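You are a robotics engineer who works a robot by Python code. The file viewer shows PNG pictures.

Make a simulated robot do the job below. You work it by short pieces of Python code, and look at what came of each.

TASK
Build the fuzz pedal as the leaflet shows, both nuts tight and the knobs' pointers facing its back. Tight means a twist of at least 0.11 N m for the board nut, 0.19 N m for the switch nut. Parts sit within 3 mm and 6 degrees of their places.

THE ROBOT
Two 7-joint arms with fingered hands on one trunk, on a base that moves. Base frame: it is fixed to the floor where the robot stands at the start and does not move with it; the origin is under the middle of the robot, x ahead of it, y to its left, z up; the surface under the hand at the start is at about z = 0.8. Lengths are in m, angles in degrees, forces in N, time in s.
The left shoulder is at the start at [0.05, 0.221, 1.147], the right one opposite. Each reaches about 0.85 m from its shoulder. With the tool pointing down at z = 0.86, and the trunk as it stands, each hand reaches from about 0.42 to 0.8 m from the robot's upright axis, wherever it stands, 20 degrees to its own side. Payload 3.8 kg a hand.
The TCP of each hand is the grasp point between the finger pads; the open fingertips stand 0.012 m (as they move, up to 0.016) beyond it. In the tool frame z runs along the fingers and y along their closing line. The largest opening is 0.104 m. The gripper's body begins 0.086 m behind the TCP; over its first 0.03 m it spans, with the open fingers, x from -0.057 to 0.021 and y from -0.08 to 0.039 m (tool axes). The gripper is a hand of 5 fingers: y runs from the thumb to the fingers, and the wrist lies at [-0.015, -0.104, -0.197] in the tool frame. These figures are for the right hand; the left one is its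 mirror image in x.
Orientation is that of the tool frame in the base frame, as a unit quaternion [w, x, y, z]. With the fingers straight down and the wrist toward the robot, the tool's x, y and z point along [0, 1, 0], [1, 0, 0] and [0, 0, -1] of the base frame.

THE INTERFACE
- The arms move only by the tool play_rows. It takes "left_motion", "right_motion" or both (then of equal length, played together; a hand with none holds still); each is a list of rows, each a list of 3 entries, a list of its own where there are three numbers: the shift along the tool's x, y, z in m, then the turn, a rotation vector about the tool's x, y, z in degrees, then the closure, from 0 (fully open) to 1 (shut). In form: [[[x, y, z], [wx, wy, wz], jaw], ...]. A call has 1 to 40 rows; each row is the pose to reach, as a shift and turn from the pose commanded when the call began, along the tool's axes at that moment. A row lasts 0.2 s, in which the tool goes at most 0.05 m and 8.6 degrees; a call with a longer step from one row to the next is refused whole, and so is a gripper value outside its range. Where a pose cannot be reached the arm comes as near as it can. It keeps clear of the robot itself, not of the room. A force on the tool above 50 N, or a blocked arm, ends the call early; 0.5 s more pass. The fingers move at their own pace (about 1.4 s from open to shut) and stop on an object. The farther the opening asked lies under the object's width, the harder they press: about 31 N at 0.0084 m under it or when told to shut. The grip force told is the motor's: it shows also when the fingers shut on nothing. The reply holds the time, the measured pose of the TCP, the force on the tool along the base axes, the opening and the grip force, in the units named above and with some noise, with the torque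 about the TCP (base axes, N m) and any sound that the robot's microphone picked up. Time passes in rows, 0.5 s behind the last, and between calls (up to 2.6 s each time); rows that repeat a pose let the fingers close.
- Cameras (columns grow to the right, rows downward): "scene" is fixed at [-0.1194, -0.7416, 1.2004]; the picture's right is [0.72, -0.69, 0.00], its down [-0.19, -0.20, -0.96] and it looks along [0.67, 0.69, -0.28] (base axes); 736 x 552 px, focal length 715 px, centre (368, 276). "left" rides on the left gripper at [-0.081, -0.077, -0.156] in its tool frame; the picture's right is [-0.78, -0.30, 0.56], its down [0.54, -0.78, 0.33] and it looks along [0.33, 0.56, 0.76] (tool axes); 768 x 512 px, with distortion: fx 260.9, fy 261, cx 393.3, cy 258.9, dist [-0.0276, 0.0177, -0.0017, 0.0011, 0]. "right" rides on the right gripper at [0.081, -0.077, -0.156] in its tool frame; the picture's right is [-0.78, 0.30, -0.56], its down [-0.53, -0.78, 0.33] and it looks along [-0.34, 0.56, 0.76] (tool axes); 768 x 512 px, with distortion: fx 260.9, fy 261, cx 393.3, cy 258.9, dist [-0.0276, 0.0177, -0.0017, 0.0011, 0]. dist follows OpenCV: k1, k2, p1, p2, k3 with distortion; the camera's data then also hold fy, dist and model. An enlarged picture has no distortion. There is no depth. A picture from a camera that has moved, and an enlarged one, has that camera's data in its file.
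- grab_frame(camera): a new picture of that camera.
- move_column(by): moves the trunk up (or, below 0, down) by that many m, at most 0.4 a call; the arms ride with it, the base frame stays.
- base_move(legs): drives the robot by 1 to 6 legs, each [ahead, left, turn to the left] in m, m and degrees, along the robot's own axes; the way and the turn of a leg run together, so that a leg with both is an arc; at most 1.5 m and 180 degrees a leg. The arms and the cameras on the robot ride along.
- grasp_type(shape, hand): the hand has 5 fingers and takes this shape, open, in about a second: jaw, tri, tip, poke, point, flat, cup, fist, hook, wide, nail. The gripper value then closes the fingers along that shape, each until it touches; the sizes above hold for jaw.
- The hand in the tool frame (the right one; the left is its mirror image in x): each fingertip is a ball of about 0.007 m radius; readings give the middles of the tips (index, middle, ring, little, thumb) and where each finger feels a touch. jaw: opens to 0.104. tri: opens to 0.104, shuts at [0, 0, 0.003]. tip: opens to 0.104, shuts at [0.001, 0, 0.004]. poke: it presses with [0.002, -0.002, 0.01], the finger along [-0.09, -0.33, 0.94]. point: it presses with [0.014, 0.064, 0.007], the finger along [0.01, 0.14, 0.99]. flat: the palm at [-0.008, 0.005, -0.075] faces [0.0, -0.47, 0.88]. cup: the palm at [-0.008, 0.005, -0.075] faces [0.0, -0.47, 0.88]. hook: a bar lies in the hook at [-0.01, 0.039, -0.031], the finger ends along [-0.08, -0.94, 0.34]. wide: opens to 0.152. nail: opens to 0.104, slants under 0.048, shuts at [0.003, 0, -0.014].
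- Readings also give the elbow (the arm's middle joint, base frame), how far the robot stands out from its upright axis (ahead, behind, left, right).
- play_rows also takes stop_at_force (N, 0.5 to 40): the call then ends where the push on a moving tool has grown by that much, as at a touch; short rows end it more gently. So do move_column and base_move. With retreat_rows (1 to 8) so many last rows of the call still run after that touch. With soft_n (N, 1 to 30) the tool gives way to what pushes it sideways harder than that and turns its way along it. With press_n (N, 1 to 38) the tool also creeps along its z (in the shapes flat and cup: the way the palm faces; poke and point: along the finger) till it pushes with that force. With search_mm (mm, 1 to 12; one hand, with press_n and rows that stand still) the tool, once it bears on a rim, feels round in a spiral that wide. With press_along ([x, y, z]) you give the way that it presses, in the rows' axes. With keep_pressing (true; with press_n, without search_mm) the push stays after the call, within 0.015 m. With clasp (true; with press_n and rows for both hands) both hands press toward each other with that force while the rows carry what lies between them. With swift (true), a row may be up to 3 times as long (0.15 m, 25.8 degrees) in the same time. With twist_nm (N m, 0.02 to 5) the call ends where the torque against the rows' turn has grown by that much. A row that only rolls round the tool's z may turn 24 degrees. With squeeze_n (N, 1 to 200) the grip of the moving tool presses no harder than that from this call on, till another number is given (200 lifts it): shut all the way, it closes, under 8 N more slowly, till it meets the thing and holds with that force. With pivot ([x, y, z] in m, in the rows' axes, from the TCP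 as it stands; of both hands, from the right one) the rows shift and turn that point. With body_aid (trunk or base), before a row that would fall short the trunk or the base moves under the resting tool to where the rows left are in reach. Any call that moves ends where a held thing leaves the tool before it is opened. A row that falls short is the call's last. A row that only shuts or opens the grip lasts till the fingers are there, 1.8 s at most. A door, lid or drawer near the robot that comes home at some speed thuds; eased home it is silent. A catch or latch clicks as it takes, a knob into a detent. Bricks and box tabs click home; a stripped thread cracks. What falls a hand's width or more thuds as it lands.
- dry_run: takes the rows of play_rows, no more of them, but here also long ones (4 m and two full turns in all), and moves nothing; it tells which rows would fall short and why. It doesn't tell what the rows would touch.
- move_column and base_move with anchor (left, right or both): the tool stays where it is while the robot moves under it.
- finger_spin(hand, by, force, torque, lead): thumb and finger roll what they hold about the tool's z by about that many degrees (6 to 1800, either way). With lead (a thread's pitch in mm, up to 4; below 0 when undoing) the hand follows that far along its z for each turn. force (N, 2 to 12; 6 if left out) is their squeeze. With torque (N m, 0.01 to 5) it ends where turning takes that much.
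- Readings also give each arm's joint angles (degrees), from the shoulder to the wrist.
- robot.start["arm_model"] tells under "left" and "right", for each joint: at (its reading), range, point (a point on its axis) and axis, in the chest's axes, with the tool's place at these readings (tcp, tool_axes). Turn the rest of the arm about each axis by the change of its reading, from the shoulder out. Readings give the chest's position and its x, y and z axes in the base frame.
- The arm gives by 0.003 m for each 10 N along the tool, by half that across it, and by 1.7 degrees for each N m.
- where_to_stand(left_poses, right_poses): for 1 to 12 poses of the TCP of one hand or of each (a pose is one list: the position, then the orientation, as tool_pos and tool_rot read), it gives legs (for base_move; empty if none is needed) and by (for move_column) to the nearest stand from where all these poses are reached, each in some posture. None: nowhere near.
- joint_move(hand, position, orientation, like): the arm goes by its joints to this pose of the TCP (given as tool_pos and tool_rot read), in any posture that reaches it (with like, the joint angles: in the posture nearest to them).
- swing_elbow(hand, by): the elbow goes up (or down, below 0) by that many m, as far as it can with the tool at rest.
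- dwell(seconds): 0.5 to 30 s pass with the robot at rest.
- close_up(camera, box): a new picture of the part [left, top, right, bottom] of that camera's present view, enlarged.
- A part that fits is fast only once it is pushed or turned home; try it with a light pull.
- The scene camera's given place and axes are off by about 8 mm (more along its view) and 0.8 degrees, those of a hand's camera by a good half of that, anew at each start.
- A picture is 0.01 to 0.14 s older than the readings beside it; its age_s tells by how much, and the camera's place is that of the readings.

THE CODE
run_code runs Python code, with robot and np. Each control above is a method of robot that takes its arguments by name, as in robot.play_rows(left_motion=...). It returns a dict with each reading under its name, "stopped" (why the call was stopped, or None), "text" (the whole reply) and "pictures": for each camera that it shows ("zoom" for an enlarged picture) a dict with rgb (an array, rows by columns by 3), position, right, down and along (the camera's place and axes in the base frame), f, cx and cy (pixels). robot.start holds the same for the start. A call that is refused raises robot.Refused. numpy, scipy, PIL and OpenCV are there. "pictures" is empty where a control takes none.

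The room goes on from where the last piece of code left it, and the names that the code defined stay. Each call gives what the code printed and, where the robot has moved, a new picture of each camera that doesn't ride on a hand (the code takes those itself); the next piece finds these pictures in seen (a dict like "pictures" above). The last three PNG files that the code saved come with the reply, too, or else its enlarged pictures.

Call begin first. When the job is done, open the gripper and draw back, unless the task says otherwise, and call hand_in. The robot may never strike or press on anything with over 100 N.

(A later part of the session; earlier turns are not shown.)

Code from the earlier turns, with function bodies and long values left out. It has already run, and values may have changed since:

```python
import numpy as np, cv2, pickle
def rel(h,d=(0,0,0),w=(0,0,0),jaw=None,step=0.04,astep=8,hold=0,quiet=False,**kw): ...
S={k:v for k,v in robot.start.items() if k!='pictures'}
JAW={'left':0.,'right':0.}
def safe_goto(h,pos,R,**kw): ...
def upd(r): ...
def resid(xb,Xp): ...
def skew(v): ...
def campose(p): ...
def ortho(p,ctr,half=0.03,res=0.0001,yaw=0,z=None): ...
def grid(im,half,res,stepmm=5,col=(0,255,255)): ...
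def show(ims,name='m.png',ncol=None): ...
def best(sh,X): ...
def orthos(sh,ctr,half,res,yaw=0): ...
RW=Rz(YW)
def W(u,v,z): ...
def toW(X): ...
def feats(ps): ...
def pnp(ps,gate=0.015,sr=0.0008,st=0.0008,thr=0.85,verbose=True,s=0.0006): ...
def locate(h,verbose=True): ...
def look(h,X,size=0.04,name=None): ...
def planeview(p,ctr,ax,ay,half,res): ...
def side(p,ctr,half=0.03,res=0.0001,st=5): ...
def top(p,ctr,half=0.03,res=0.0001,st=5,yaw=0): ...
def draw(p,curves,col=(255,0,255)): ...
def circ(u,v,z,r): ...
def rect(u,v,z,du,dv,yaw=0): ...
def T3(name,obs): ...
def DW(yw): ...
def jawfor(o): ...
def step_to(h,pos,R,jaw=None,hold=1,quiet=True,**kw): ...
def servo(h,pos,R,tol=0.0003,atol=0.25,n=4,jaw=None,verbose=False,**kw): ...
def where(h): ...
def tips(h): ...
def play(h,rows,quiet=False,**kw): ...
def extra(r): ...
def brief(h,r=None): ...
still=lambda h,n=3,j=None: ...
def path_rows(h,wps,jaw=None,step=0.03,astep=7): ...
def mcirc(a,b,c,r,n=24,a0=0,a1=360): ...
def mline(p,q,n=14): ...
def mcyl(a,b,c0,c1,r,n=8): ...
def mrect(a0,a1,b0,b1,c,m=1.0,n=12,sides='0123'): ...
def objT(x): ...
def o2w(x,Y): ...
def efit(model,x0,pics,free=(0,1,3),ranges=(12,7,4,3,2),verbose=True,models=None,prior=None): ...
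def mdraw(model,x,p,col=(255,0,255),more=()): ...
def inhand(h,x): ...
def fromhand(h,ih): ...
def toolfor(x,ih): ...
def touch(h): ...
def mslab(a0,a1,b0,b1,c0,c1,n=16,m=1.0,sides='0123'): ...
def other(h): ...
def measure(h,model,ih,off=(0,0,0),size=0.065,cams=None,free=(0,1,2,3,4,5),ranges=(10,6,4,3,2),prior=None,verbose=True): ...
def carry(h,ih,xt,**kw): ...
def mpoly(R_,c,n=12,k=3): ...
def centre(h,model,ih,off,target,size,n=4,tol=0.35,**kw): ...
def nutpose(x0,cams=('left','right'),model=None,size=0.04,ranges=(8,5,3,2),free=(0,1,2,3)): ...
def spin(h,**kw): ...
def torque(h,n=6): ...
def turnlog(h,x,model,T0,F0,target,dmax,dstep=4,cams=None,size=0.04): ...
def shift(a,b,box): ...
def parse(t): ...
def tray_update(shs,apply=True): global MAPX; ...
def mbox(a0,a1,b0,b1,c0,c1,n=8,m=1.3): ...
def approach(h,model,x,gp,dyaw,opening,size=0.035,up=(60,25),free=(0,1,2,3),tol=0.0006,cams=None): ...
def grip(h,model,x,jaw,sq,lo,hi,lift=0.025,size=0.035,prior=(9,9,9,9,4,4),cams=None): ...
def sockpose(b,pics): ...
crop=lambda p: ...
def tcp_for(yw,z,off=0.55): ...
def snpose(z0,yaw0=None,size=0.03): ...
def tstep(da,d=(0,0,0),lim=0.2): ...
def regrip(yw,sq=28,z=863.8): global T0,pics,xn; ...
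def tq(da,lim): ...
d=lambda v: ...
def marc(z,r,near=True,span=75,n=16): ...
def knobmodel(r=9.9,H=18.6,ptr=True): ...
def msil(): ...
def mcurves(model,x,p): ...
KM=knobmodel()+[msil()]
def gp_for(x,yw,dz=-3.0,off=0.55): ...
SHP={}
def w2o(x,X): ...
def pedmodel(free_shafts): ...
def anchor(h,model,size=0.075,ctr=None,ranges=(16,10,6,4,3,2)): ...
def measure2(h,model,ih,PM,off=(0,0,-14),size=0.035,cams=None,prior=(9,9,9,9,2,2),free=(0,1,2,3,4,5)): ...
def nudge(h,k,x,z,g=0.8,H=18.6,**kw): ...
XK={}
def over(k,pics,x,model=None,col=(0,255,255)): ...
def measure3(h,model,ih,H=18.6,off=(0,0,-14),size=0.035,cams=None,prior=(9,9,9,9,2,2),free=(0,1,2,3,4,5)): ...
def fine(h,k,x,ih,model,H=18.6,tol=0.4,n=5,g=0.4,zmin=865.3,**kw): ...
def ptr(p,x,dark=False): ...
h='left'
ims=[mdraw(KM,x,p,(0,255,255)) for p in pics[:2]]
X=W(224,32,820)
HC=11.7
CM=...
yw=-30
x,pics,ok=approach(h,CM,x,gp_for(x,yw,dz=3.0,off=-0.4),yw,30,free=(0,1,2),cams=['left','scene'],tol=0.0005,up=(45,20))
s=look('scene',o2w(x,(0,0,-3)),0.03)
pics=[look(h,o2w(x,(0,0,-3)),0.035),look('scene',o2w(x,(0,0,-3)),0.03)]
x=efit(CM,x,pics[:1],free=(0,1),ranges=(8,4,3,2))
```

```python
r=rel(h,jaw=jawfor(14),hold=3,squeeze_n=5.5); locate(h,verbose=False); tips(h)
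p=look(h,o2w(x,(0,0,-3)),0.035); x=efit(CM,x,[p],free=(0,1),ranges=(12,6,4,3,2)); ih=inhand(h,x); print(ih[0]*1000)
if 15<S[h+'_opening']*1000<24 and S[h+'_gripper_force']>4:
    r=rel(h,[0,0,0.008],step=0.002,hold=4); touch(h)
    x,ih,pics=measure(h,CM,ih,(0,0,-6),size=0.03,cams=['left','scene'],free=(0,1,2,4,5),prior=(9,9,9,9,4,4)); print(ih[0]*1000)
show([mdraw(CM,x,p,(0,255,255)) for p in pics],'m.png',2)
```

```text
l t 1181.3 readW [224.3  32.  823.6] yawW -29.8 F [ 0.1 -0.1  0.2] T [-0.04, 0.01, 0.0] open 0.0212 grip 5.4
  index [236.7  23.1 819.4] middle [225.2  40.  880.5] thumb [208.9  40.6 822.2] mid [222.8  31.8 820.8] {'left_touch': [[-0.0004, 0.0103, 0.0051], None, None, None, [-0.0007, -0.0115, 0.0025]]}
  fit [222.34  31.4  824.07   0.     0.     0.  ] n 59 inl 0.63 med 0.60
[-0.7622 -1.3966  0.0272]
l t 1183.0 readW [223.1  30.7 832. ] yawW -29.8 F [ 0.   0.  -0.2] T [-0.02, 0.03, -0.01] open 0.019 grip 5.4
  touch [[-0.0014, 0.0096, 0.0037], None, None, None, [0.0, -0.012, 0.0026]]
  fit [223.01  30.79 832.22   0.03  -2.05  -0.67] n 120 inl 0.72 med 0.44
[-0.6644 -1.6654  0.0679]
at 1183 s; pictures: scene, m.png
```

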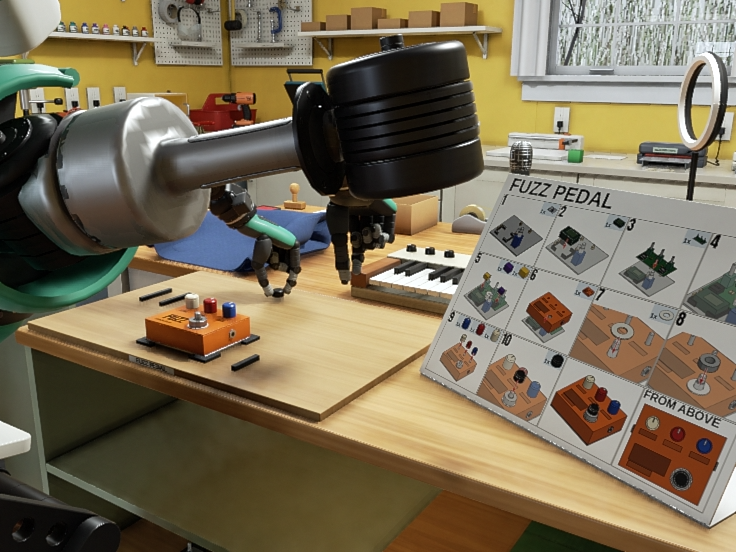

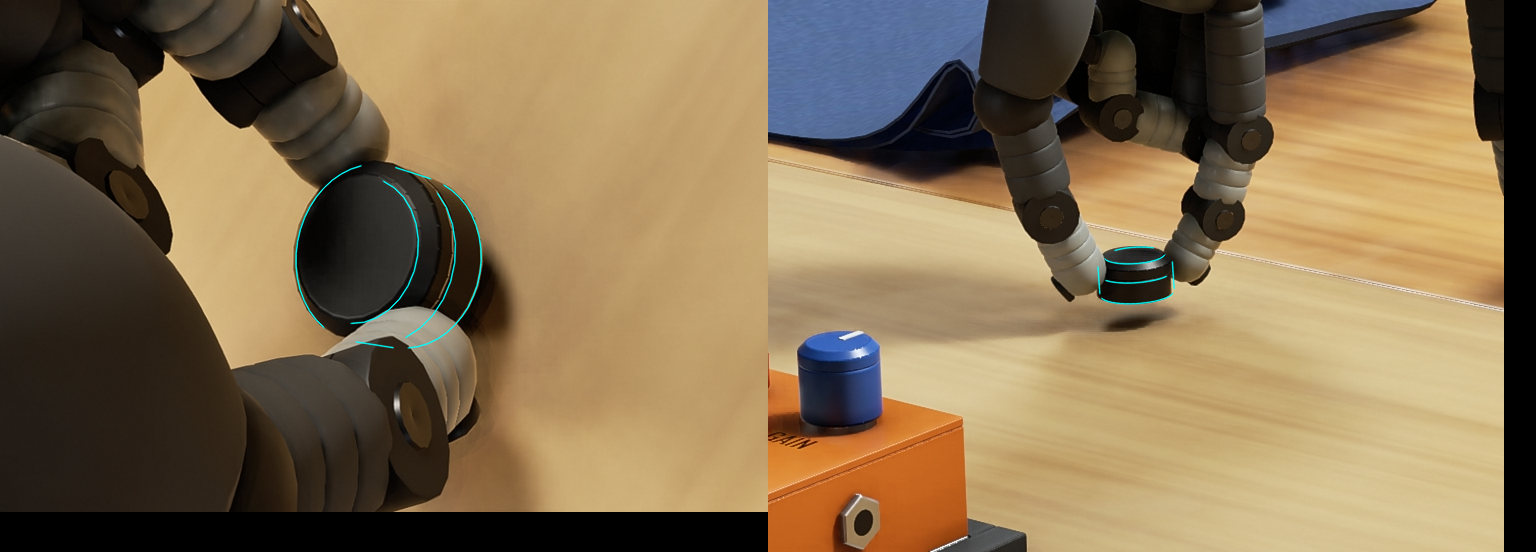

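```python
k='cap'
rows=path_rows(h,[(W(215,28,903),-30),(W(-22.5,-29,903),-35)],step=0.014,astep=5)
tx=robot.dry_run(left_motion=rows)['text'].split('\n')[0]; print(len(rows),tx); assert 'every row' in tx
r=play(h,rows+[rows[-1]]*2)
locate(h); locate('right')
pp=[look(c,W(-24,-29,865),0.035) for c in ('left','scene','right')]
PL=[mcyl(0,0,-7.5,-1.5,4.5,10)]
SHP[k]=efit(PL,[-24,-29,870,0,0,0],pp,free=(0,1),ranges=(6,4,3,2),prior=(1,1,1,1,1,1))
FR=(0,1,2,4,5)
x,ih,pics=measure(h,CM,ih,(0,0,-18),size=0.045,cams=['left','scene','right'],free=FR,prior=(9,9,9,9,4,4)); print(ih[0]*1000)
def overc(pics,x): return [draw(p,[o2w(x,cu) for cu in mcurves(CM,x,p)]+[o2w(SHP['cap'],cu) for cu in mcurves(PL,SHP['cap'],p)],(0,255,255)) for p in pics]
show(overc(pics,x),'m.png',2)
```

```text
24 every row is in reach
l t 1188.3 readW [-21.6 -26.3 902. ] yawW -35.1 F [-0.1  0.1  0. ] T [0.01, 0.0, -0.03] open 0.0203 grip 3.4
  pnp 228 near 15 of 428 rot [ 0.07  0.08 -0.06] shift [ 0.94 -0.64  0.24] sd [0.22 0.27 0.22]
  tool W [-21.35 -26.86 902.11] yawW -35.14 tilt [0.01 0.12]  reading W [-21.6 -26.3 902. ]
  pnp 183 near 47 of 465 rot [ 0.    0.07 -0.05] shift [-0.37 -0.86  0.32] sd [0.18 0.17 0.18]
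  tool W [  57.29 -234.98  945.36] yawW 14.71 tilt [-0.17 -0.11]  reading W [  58.2 -236.6  943.7]
  fit [-23.98 -29.21 870.     0.     0.     0.  ] n 62 inl 0.68 med 0.64
  fit [-22.89 -26.62 902.07  -5.4   -0.21   1.45] n 144 inl 0.68 med 0.69
[-0.6785 -1.3926  0.0342]
at 1188 s; pictures: scene, m.png
```

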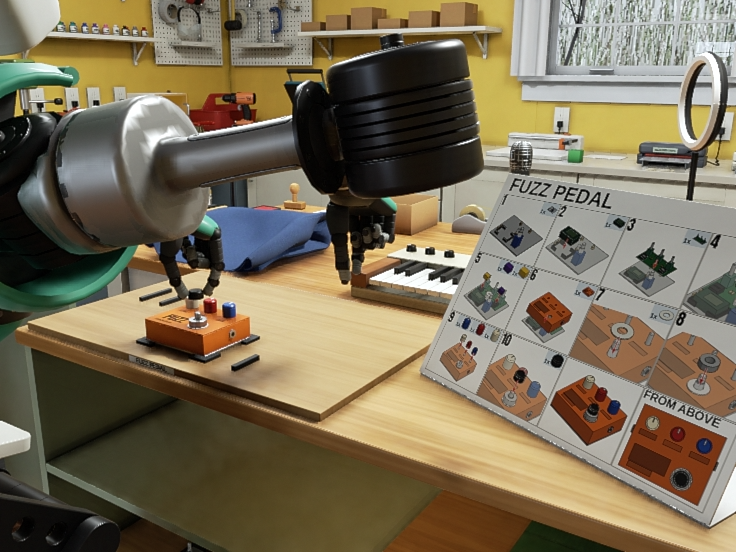

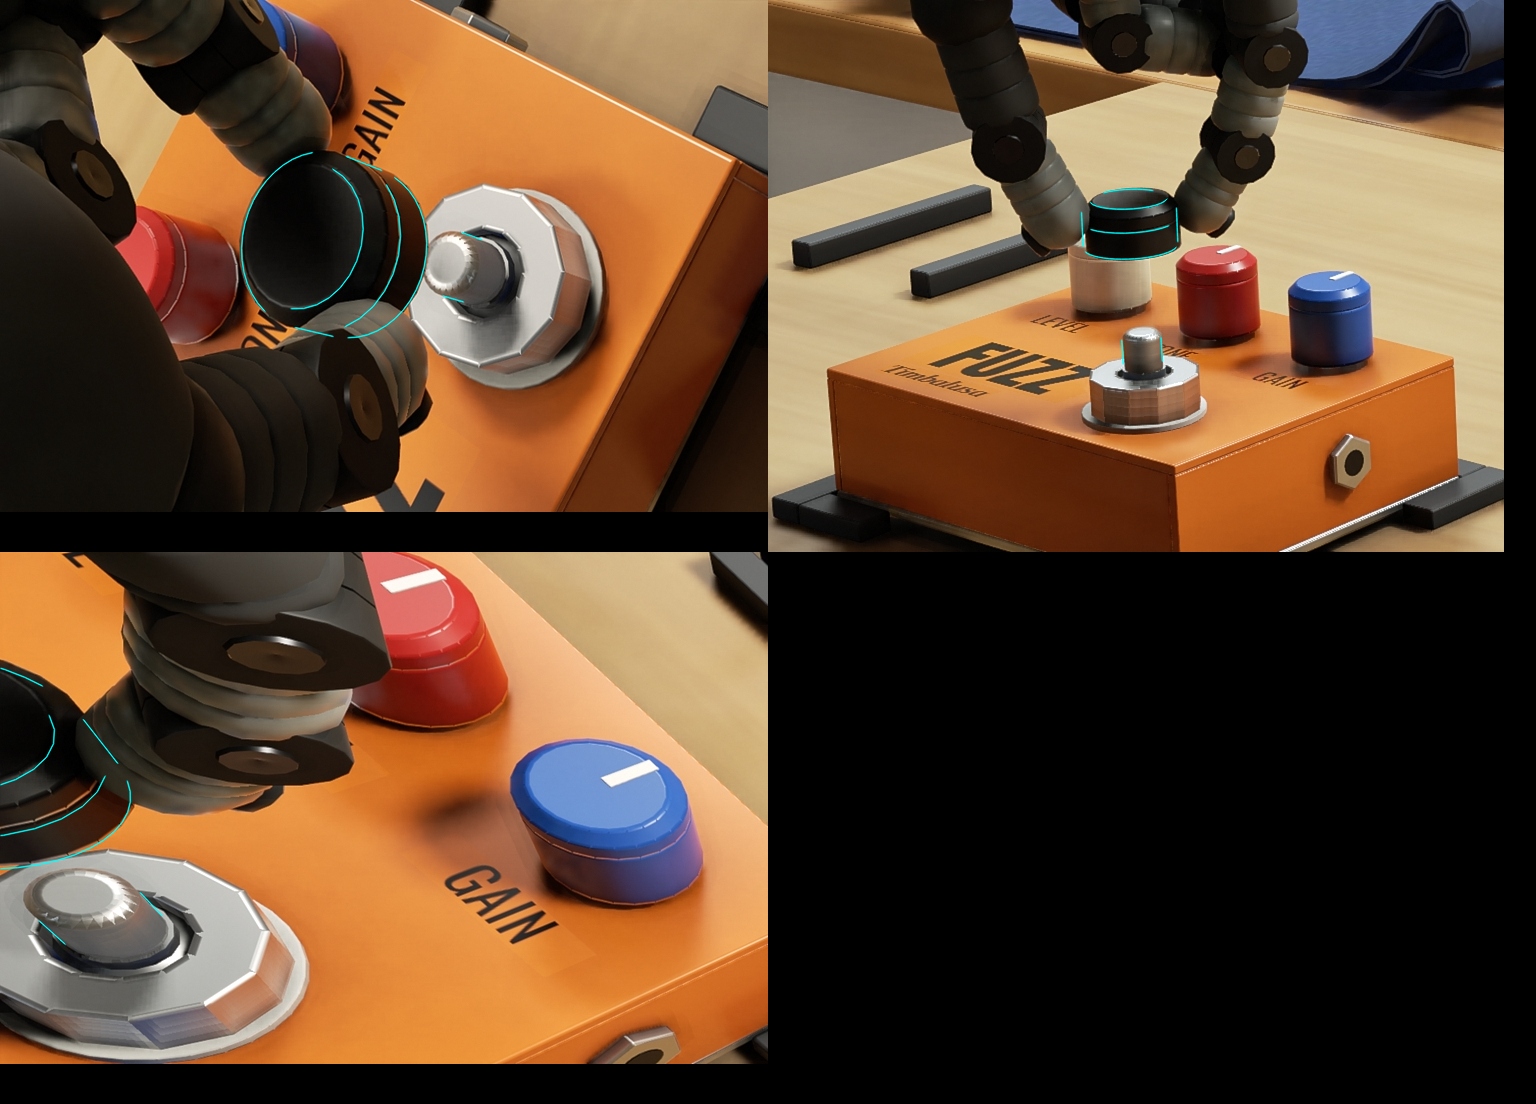

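```python
kw=dict(cams=['left','scene'],free=FR,off=(0,0,-10))
SHP[k]=efit(PL,SHP[k],pp[:2],free=(0,1),ranges=(4,3,2),prior=(0.5,0.5,1,1,1,1))
b=toW(o2w(x,(0,0,-HC))); e=np.r_[SHP[k][:2],872.5]-b; e[:2]*=0.85
rel(h,RW@e/1000,step=0.003,hold=3,stop_at_force=2)
x,ih,pics=measure3(h,CM,ih,H=HC,**kw)
x,ih,pp2=fine(h,k,x,ih,CM,H=HC,tol=0.45,n=3,zmin=871,**kw); pics=pp2 or pics
show(overc(pics,x),'m.png',2)
```

```text
fit [-23.55 -29.09 870.     0.     0.     0.  ] n 40 inl 0.95 med 0.30
l t 1190.3 readW [-21.9 -29.1 885.8] yawW -35.3 F [ 0.4 -0.  -0.2] T [-0.01, -0.01, 0.0] open 0.0204 grip 2.9
  fit [-22.22 -27.65 884.67  -5.43  -0.26   1.57] n 137 inl 0.75 med 0.47
   in hand [ 0.01 -0.94  0.26] bottom [-22.54 -27.71 872.98] open 0.0204 2.9
  fit [-22.39 -29.39 885.35  -5.42   0.15   1.96] n 132 inl 0.79 med 0.43
   in hand [-0.31 -0.79 -0.12] bottom [-22.8  -29.36 873.66] open 0.0204 2.8
  fit [-22.41 -29.36 885.31  -5.41   0.21   1.92] n 135 inl 0.81 med 0.43
   in hand [-0.35 -0.84 -0.2 ] bottom [-22.8  -29.31 873.62] open 0.0204 3.2
  fit [-22.98 -29.   884.87  -5.39   0.04   1.46] n 138 inl 0.67 med 0.51
   in hand [-0.22 -0.75  0.07] bottom [-23.28 -28.99 873.17] open 0.0204 3.2
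at 1193 s; pictures: scene, m.png
```

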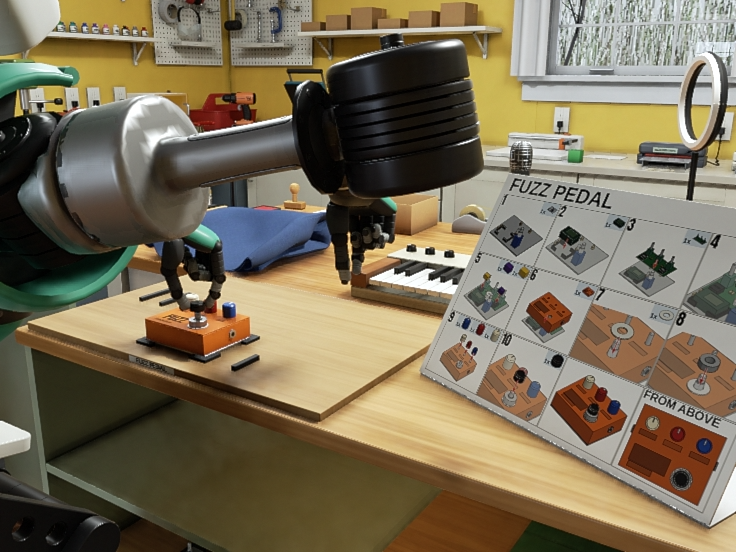

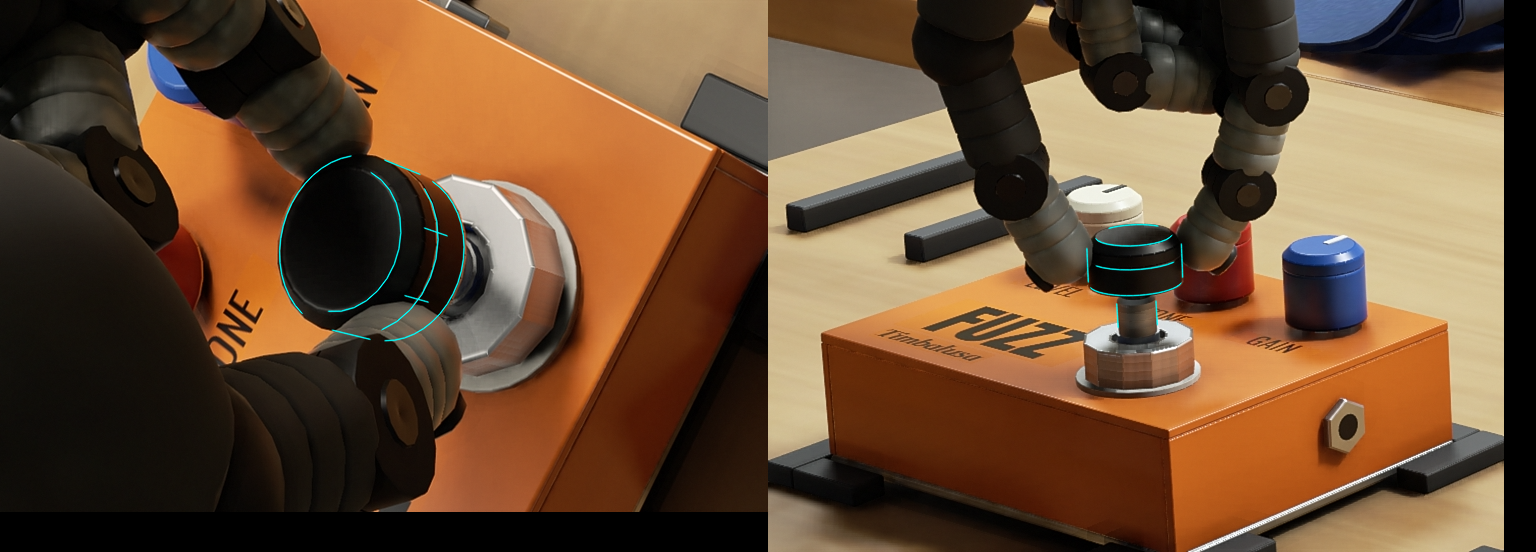

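```python
r=rel(h,RW@np.array([-0.3,-0.05,-6.5])/1000,step=0.0008,hold=3,stop_at_force=1.8)
x,ih,pics=measure3(h,CM,ih,H=HC,**kw); touch(h)
show([mdraw(CM,x,p,(0,255,255)) for p in pics],'m.png',2)
```

```text
l t 1195.9 readW [-24.4 -29.6 878.1] yawW -35.0 F [-0.4  0.2  0.2] T [-0.01, -0.02, 0.02] open 0.0204 grip 2.9
  fit [-22.96 -28.74 877.9   -5.42  -1.34   2.59] n 140 inl 0.77 med 0.52
   in hand [-0.13 -0.72  0.15] bottom [-23.49 -29.01 866.21] open 0.0204 2.9
  touch [[0.0006, 0.0112, 0.0032], None, None, None, [-0.0003, -0.011, 0.0027]]
at 1196 s; pictures: scene, m.png
```

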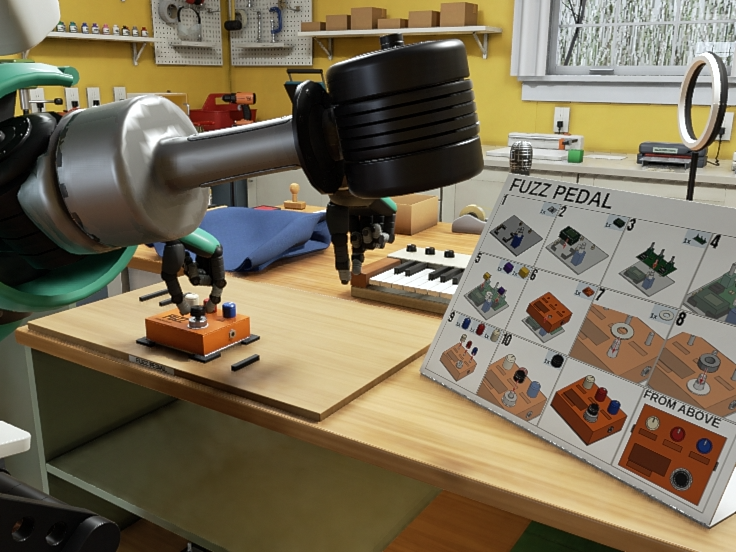

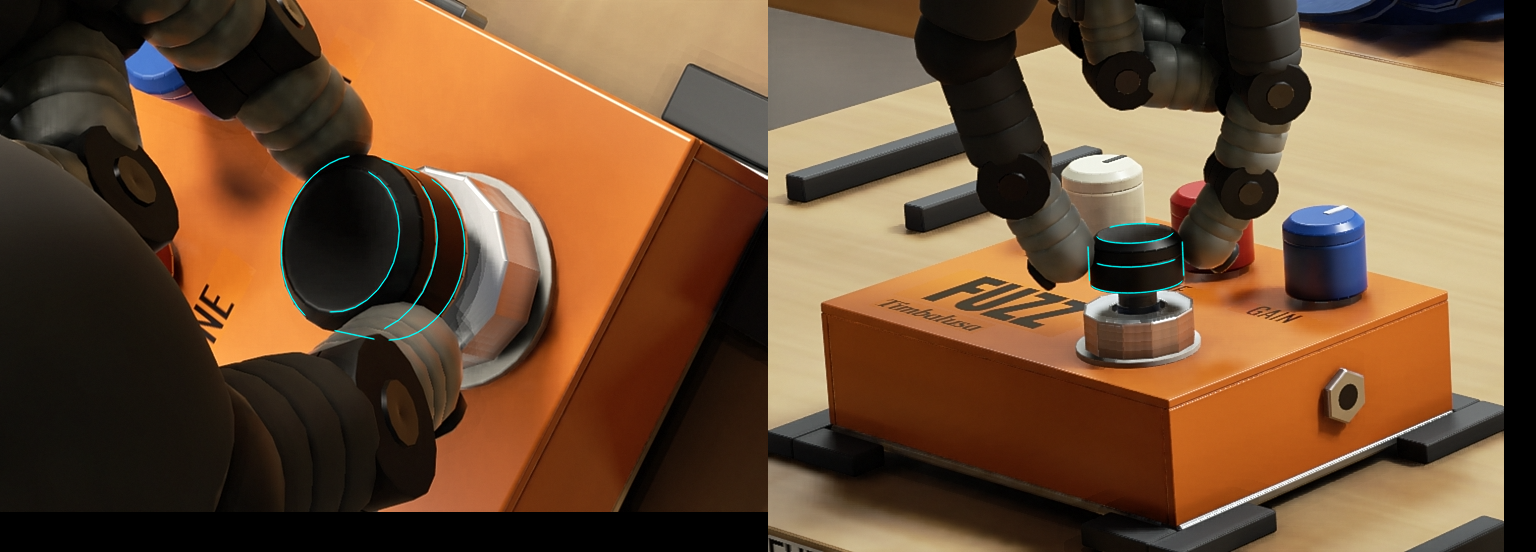

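```python
r=rel(h,RW@np.array([-0.2,-0.1,-4.0])/1000,step=0.0005,hold=3,stop_at_force=4.0); touch(h); print(torque(h,2))
x,ih,pics=measure3(h,CM,ih,H=HC,**kw)
show([mdraw(CM,x,p,(0,255,255)) for p in pics],'m.png',2)
```

```text
l t 1198.5 readW [-24.5 -29.  875.2] yawW -35.0 F [0.3 0.3 0.9] T [-0.03, -0.04, -0.02] open 0.0205 grip 2.6
  touch [[0.0004, 0.0111, 0.0039], None, None, None, [-0.001, -0.0107, 0.0027]]
(array([0.0218, 0.005 , 0.025 ]), array([0.0958, 0.2031, 1.125 ]))
  fit [-23.54 -29.32 874.87  -5.41  -0.14   1.42] n 136 inl 0.83 med 0.50
   in hand [-0.04 -0.66 -0.17] bottom [-23.83 -29.35 863.17] open 0.0205 3.2
at 1200 s; pictures: scene, m.png
```

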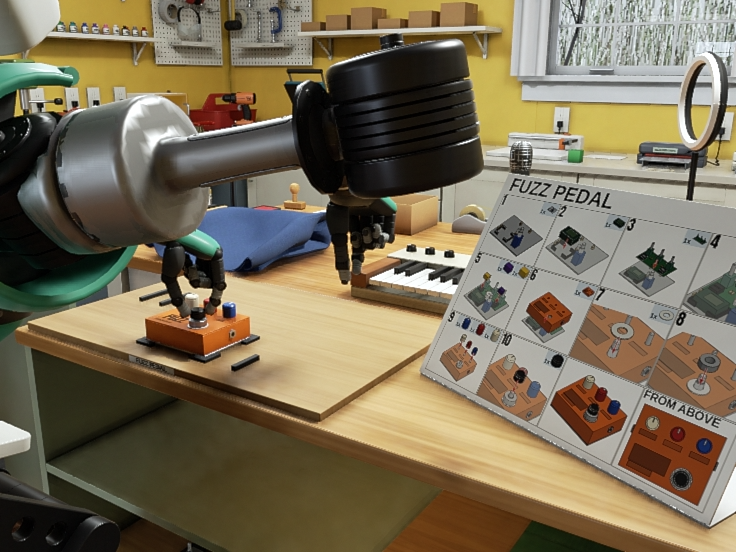

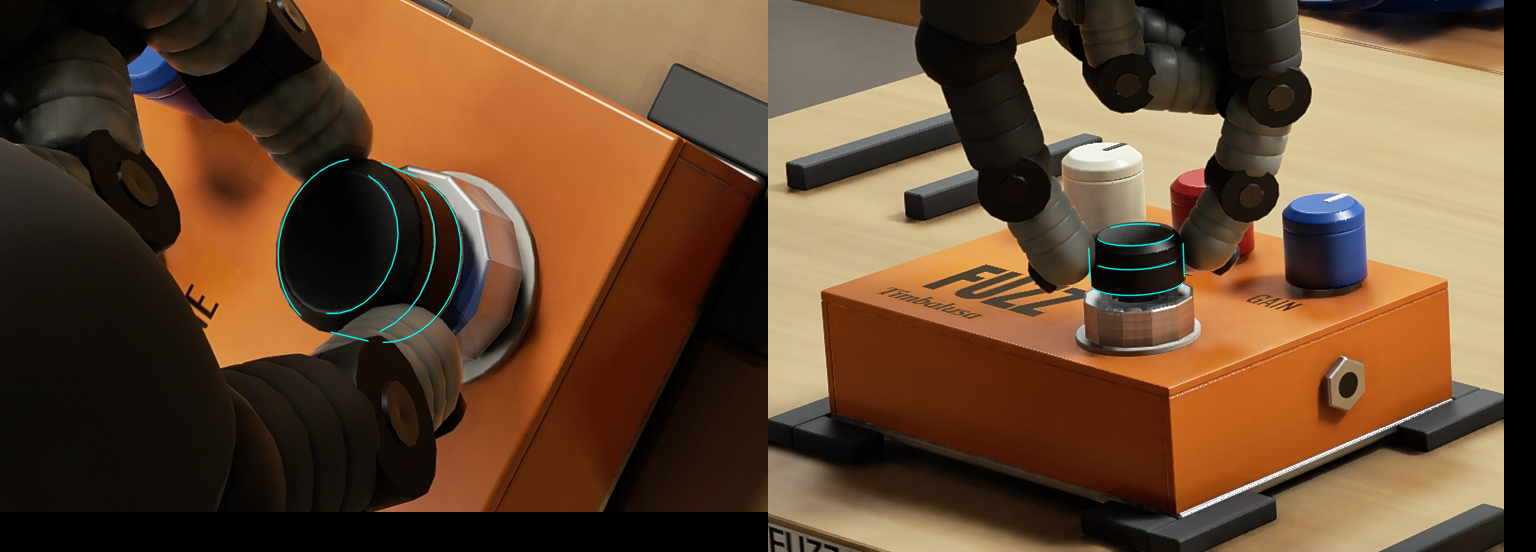

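```python
r=rel(h,[0,0,-0.0016],step=0.0004,hold=3,stop_at_force=5); touch(h); print(torque(h,2))
x,ih,pics=measure3(h,CM,ih,H=HC,**kw)
show([mdraw(CM,x,p,(0,255,255)) for p in pics],'m.png',2)
```

```text
l t 1201.3 readW [-23.7 -30.1 873.8] yawW -35.0 F [-0.2  0.1  2.3] T [0.02, -0.02, -0.01] open 0.0195 grip 5.6
  touch [[-0.0004, 0.0102, 0.0036], None, None, None, [0.0, -0.0129, 0.0024]]
(array([-0.0169, -0.0062,  0.01  ]), array([ 0.3798, -0.6587,  2.605 ]))
  fit [-24.59 -29.66 875.35  -5.4    0.98   1.75] n 130 inl 0.75 med 0.50
   in hand [-0.83 -1.27 -1.66] bottom [-24.95 -29.46 863.65] open 0.0191 5.9
at 1202 s; pictures: scene, m.png
```

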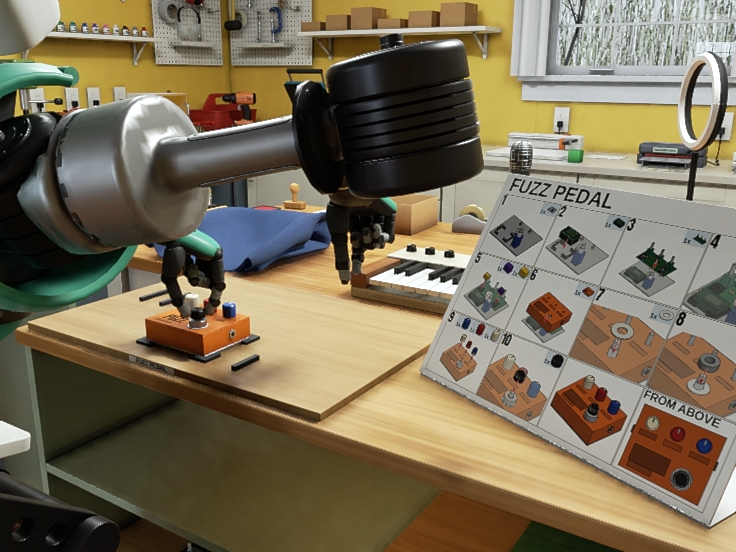

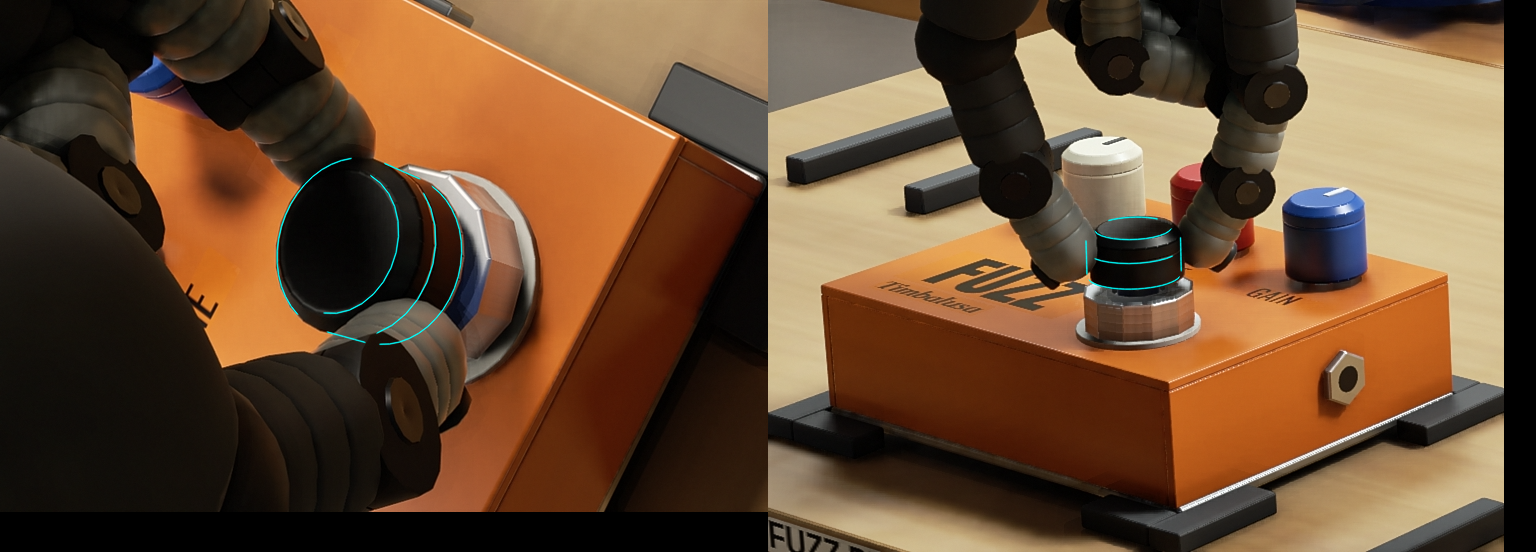

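```python
r=rel(h,[0,0,-0.0011],step=0.0004,hold=3,stop_at_force=5); touch(h); print(torque(h,2))
x,ih,pics=measure3(h,CM,ih,H=HC,**kw)
show([mdraw(CM,x,p,(0,255,255)) for p in pics],'m.png',2)
```

```text
l t 1203.8 readW [-24.  -30.6 873.7] yawW -35.0 F [-0.3 -0.2  3.9] T [-0.01, 0.03, 0.0] open 0.0176 grip 5.6
  touch [[0.0004, 0.0104, 0.0037], None, None, None, [0.0014, -0.012, 0.0029]]
(array([0.0024, 0.0097, 0.045 ]), array([-0.4444, -0.324 ,  3.665 ]))
  fit [-24.12 -29.32 874.95  -5.4    0.12   1.5 ] n 127 inl 0.75 med 0.50
   in hand [-0.06 -1.14 -1.31] bottom [-24.42 -29.29 863.25] open 0.0184 5.6
at 1205 s; pictures: scene, m.png
```

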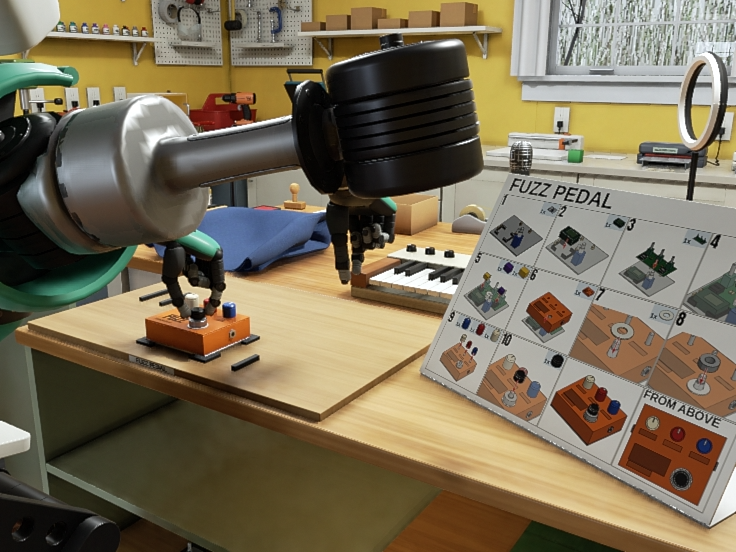

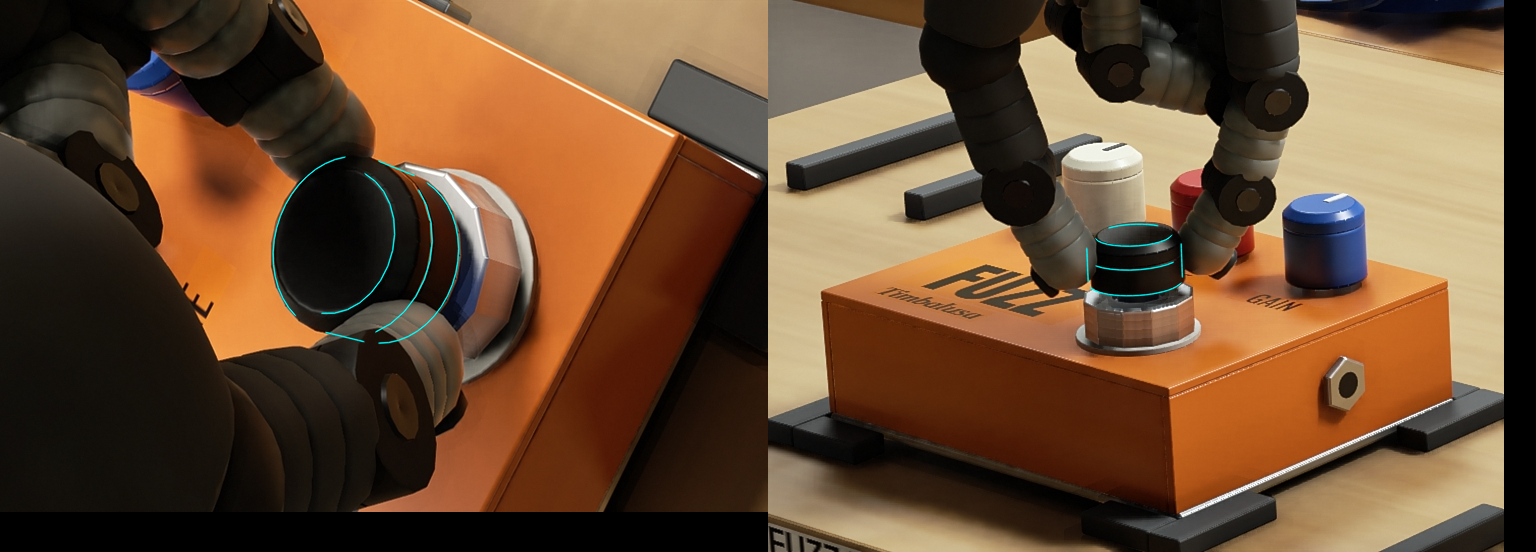

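```python
for i in range(3):
    r=rel(h,[0,0,-0.0008],step=0.0004,hold=3,stop_at_force=5); touch(h)
    if 'snap' in r['text'] or 'click' in r['text'] or r['stopped']: break
print(torque(h,2))
x,ih,pics=measure3(h,CM,ih,H=HC,**kw)
show([mdraw(CM,x,p,(0,255,255)) for p in pics],'m.png',2)
```

```text
l t 1205.9 readW [-23.5 -29.4 873.2] yawW -35.2 F [-0.8  0.   5.9] T [0.03, 0.0, 0.0] open 0.0185 grip 5.5
  touch [[0.0005, 0.0097, 0.0031], None, None, None, [0.0, -0.0121, 0.0033]]
l t 1207.3 readW [-23.5 -29.4 873. ] yawW -35.2 F [-0.3  0.1  6. ] T [0.0, 0.02, 0.01] open 0.0186 grip 5.5
  touch [[0.0006, 0.0102, 0.0032], None, None, None, [0.0001, -0.011, 0.0019]]
l t 1208.7 readW [-23.5 -30.5 869.6] yawW -35.2 F [-0.8 -0.6  3.2] T [0.03, 0.02, 0.01] open 0.0187 grip 5.2
  touch [[0.0003, 0.0097, 0.0021], None, None, None, [-0.0003, -0.0112, 0.0003]]
(array([ 0.006 ,  0.0037, -0.005 ]), array([-0.2586, -0.3641,  3.385 ]))
  fit [-24.07 -29.37 871.75  -5.42  -2.29  -0.33] n 63 inl 0.73 med 0.52
   in hand [-0.36 -1.5  -0.85] bottom [-24.   -29.84 860.06] open 0.0187 5.6
at 1210 s; pictures: scene, m.png
```

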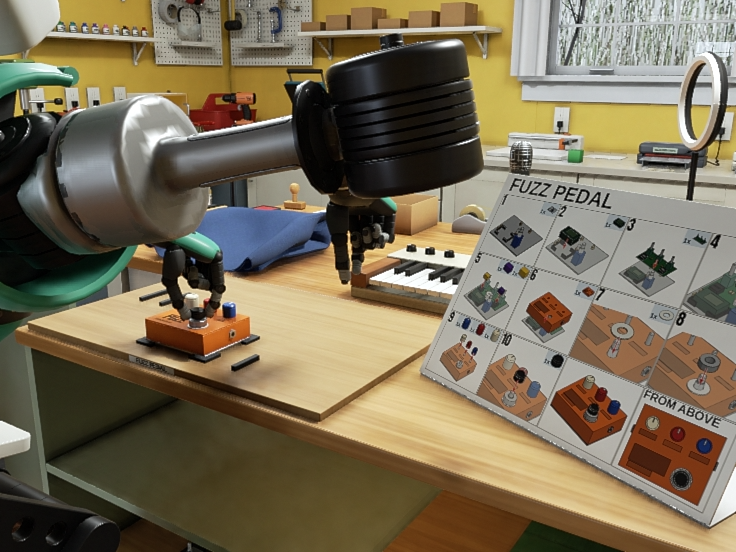

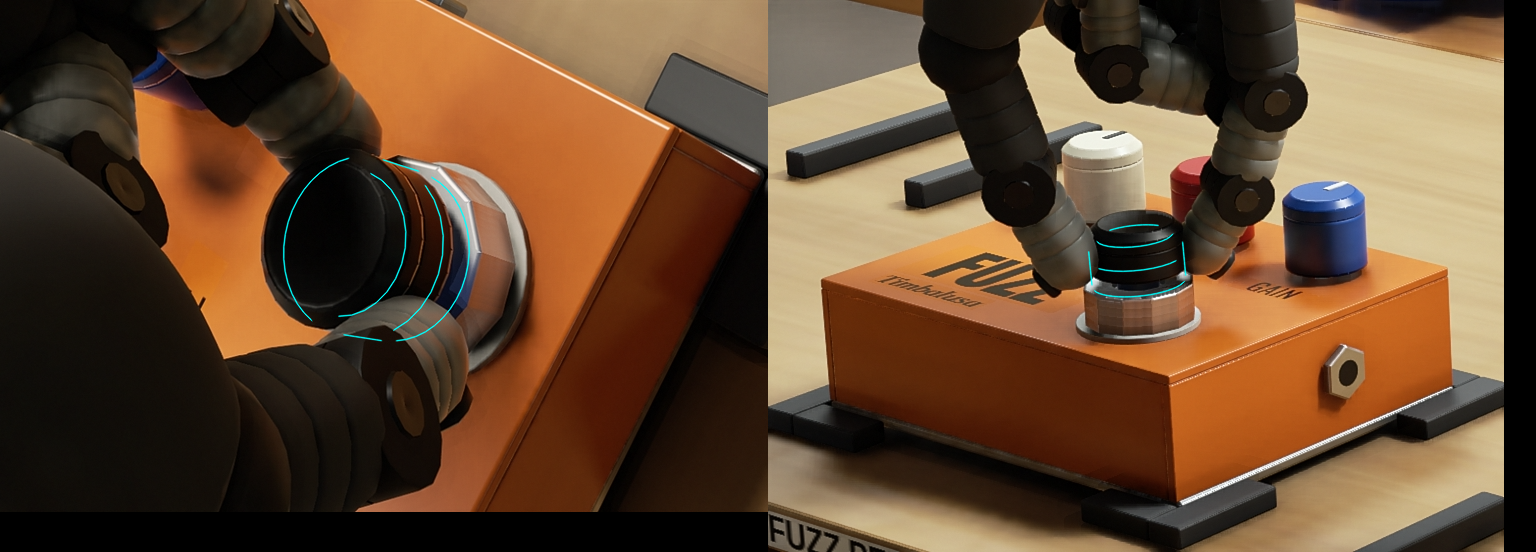

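```python
def cappose(z0=875,cams=('left','scene')):
    pics=[]
    for c in cams:
        if c!='scene': locate(c,verbose=False)
        pics.append(look(c,W(-24,-29.2,868),0.035))
    return efit(CM,[-24,-29.2,z0,0,0,0],pics,free=(0,1,2),ranges=(10,6,4,3,2)),pics
x,pics0=cappose(); x0=x.copy()
r=rel(h,[0,0,0.0035],step=0.0005,hold=3); print(torque(h,2)); touch(h)
x,pics=cappose(875.8); where(h)
show([mdraw(CM,x0,p,(0,255,255)) for p in pics0]+[mdraw(CM,x0,p,(0,255,255)) for p in pics],'m.png',2)
```

```text
fit [-23.24 -29.39 875.01   0.     0.     0.  ] n 125 inl 0.68 med 0.73
l t 1212.3 readW [-24.9 -30.3 872.8] yawW -35.1 F [-1.  -0.6 -0.3] T [-0.01, -0.01, 0.0] open 0.0204 grip 2.8
(array([ 0.0049, -0.0012,  0.005 ]), array([-0.1681,  0.1336, -0.15  ]))
  touch [[0.0002, 0.0093, 0.002], None, None, None, [-0.0004, -0.011, 0.0019]]
  fit [-23.63 -28.92 876.29   0.     0.     0.  ] n 130 inl 0.72 med 0.46
l W [-23.03 -29.55 872.95] yawW -35.19 tilt [ 0.06 -0.02] read [-25.  -30.3 872.8] F [-0.2  0.2 -0.1] open 0.0204 grip 2.8
at 1213 s; pictures: scene, m.png
```

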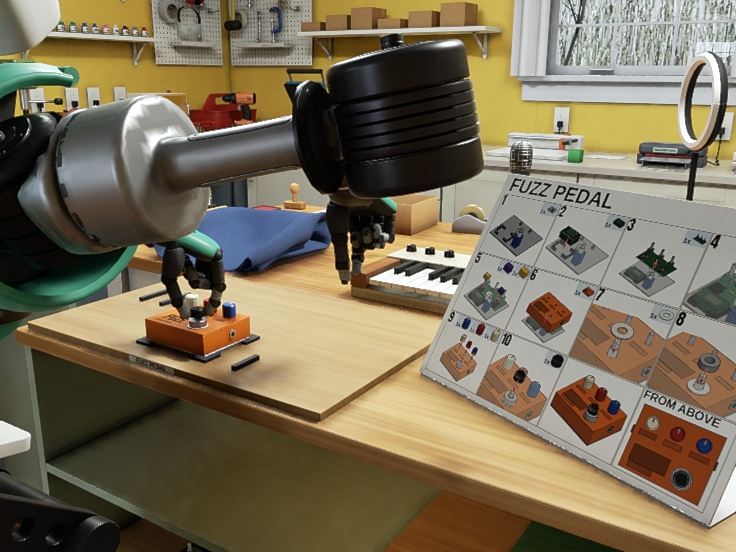

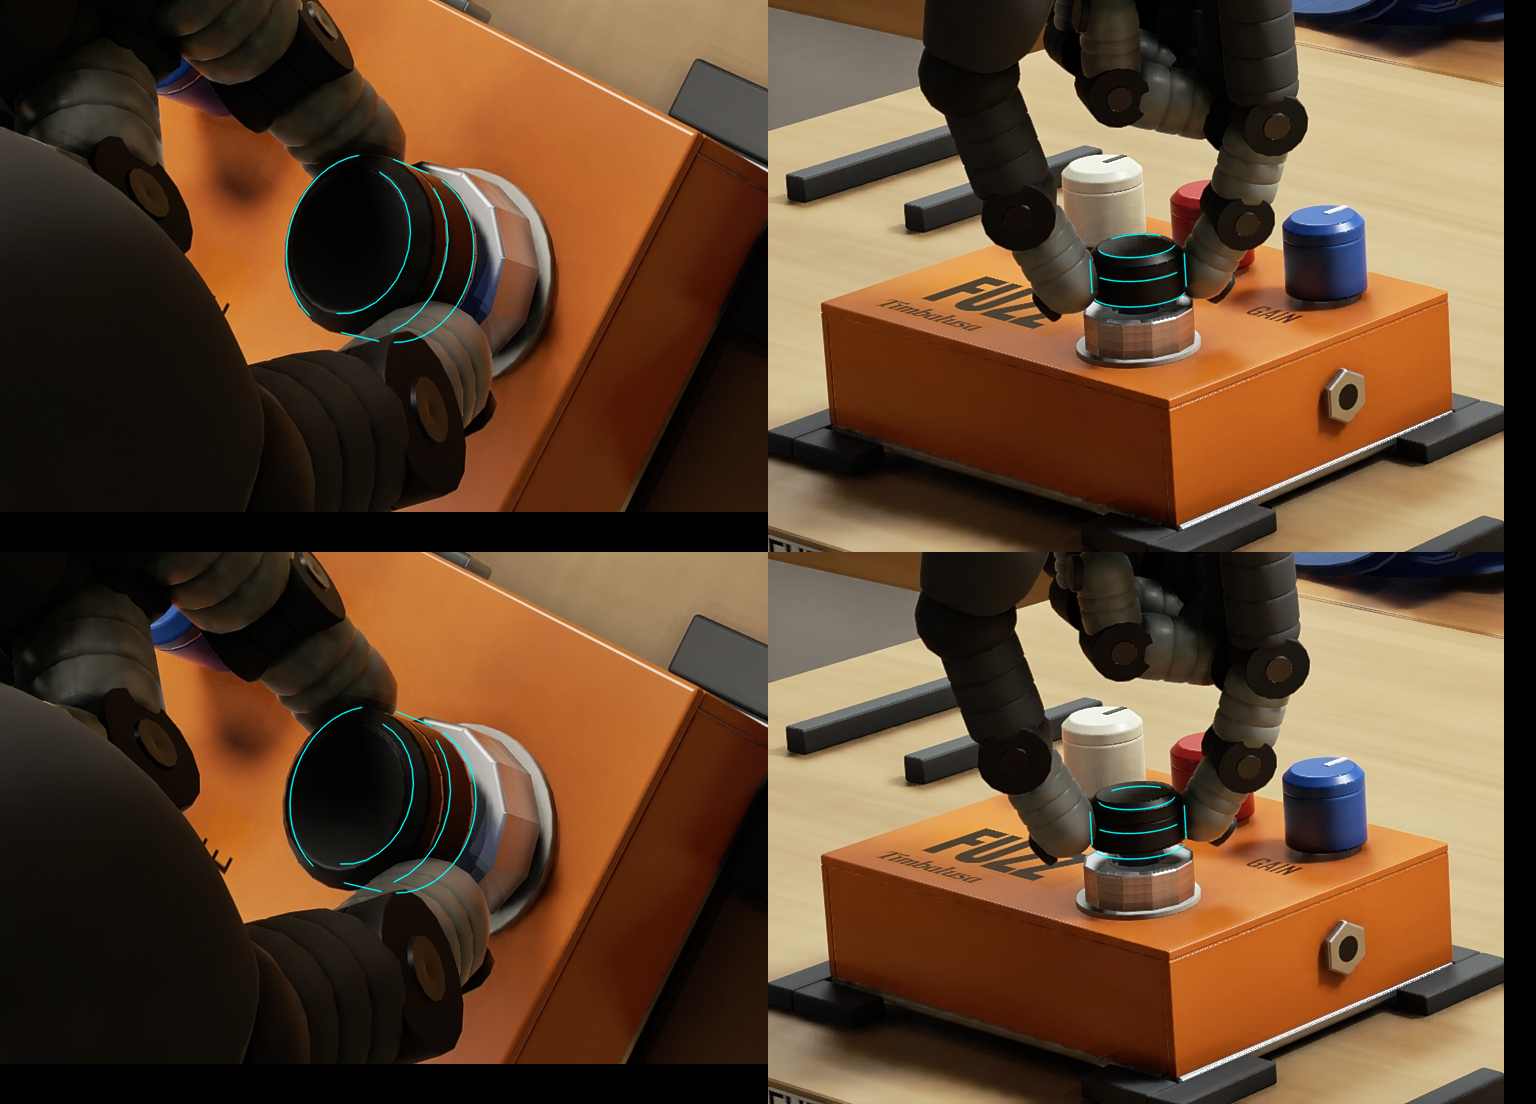

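```python
r=rel(h,[0,0,-0.0018],step=0.0005,hold=2,stop_at_force=2.5)
r=rel(h,[0,0,0.0003],jaw=jawfor(29),hold=3); touch(h)
rel(h,[0,0,0.055],step=0.006,hold=2,stop_at_force=4)
upd(robot.grasp_type(shape='poke',hand=h)); JAW[h]=0
print(S[h+'_fingertips'],S[h+'_opening'])
x,pics=cappose(875); where(h); tips(h)
s=look('scene',W(-24,-29,900),0.06)
show([mdraw(CM,x,p,(0,255,255)) for p in pics]+[s['rgb']],'m.png',2)
```

```text
l t 1214.7 readW [-23.5 -29.4 870.6] yawW -35.1 F [-1.1 -0.4  0.7] T [-0.02, -0.01, -0.01] open 0.0202 grip 3.1
l t 1216.5 readW [-23.5 -29.5 870.8] yawW -35.1 F [ 0.   0.2 -0.4] T [0.01, 0.03, 0.0] open 0.0296 grip 0.1
  touch None
l t 1219.3 readW [-23.7 -30.8 926.3] yawW -35.1 F [-0.  -0.3 -0. ] T [-0.03, -0.01, 0.01] open 0.0296 grip 0.1
[[-0.0019, 0.005, 0.0044], [0.0101, -0.0029, -0.0441], [0.0246, -0.0064, -0.0527], [0.0383, -0.0075, -0.0563], [-0.0115, 0.0014, -0.0383]] 0.0
  fit [-23.52 -29.35 875.17   0.     0.     0.  ] n 148 inl 0.78 med 0.52
l W [-22.75 -29.87 925.82] yawW -35.18 tilt [0.1  0.02] read [-23.8 -30.6 926.1] F [-0.   0.3  0.4] open 0.0 grip 0.1
  index [-19.7 -34.3 921.4] middle [-19.4 -20.  969.9] thumb [-28.3 -40.1 964.1] mid [-24.  -37.2 942.8] {}
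at 1221 s; pictures: scene, m.png
```

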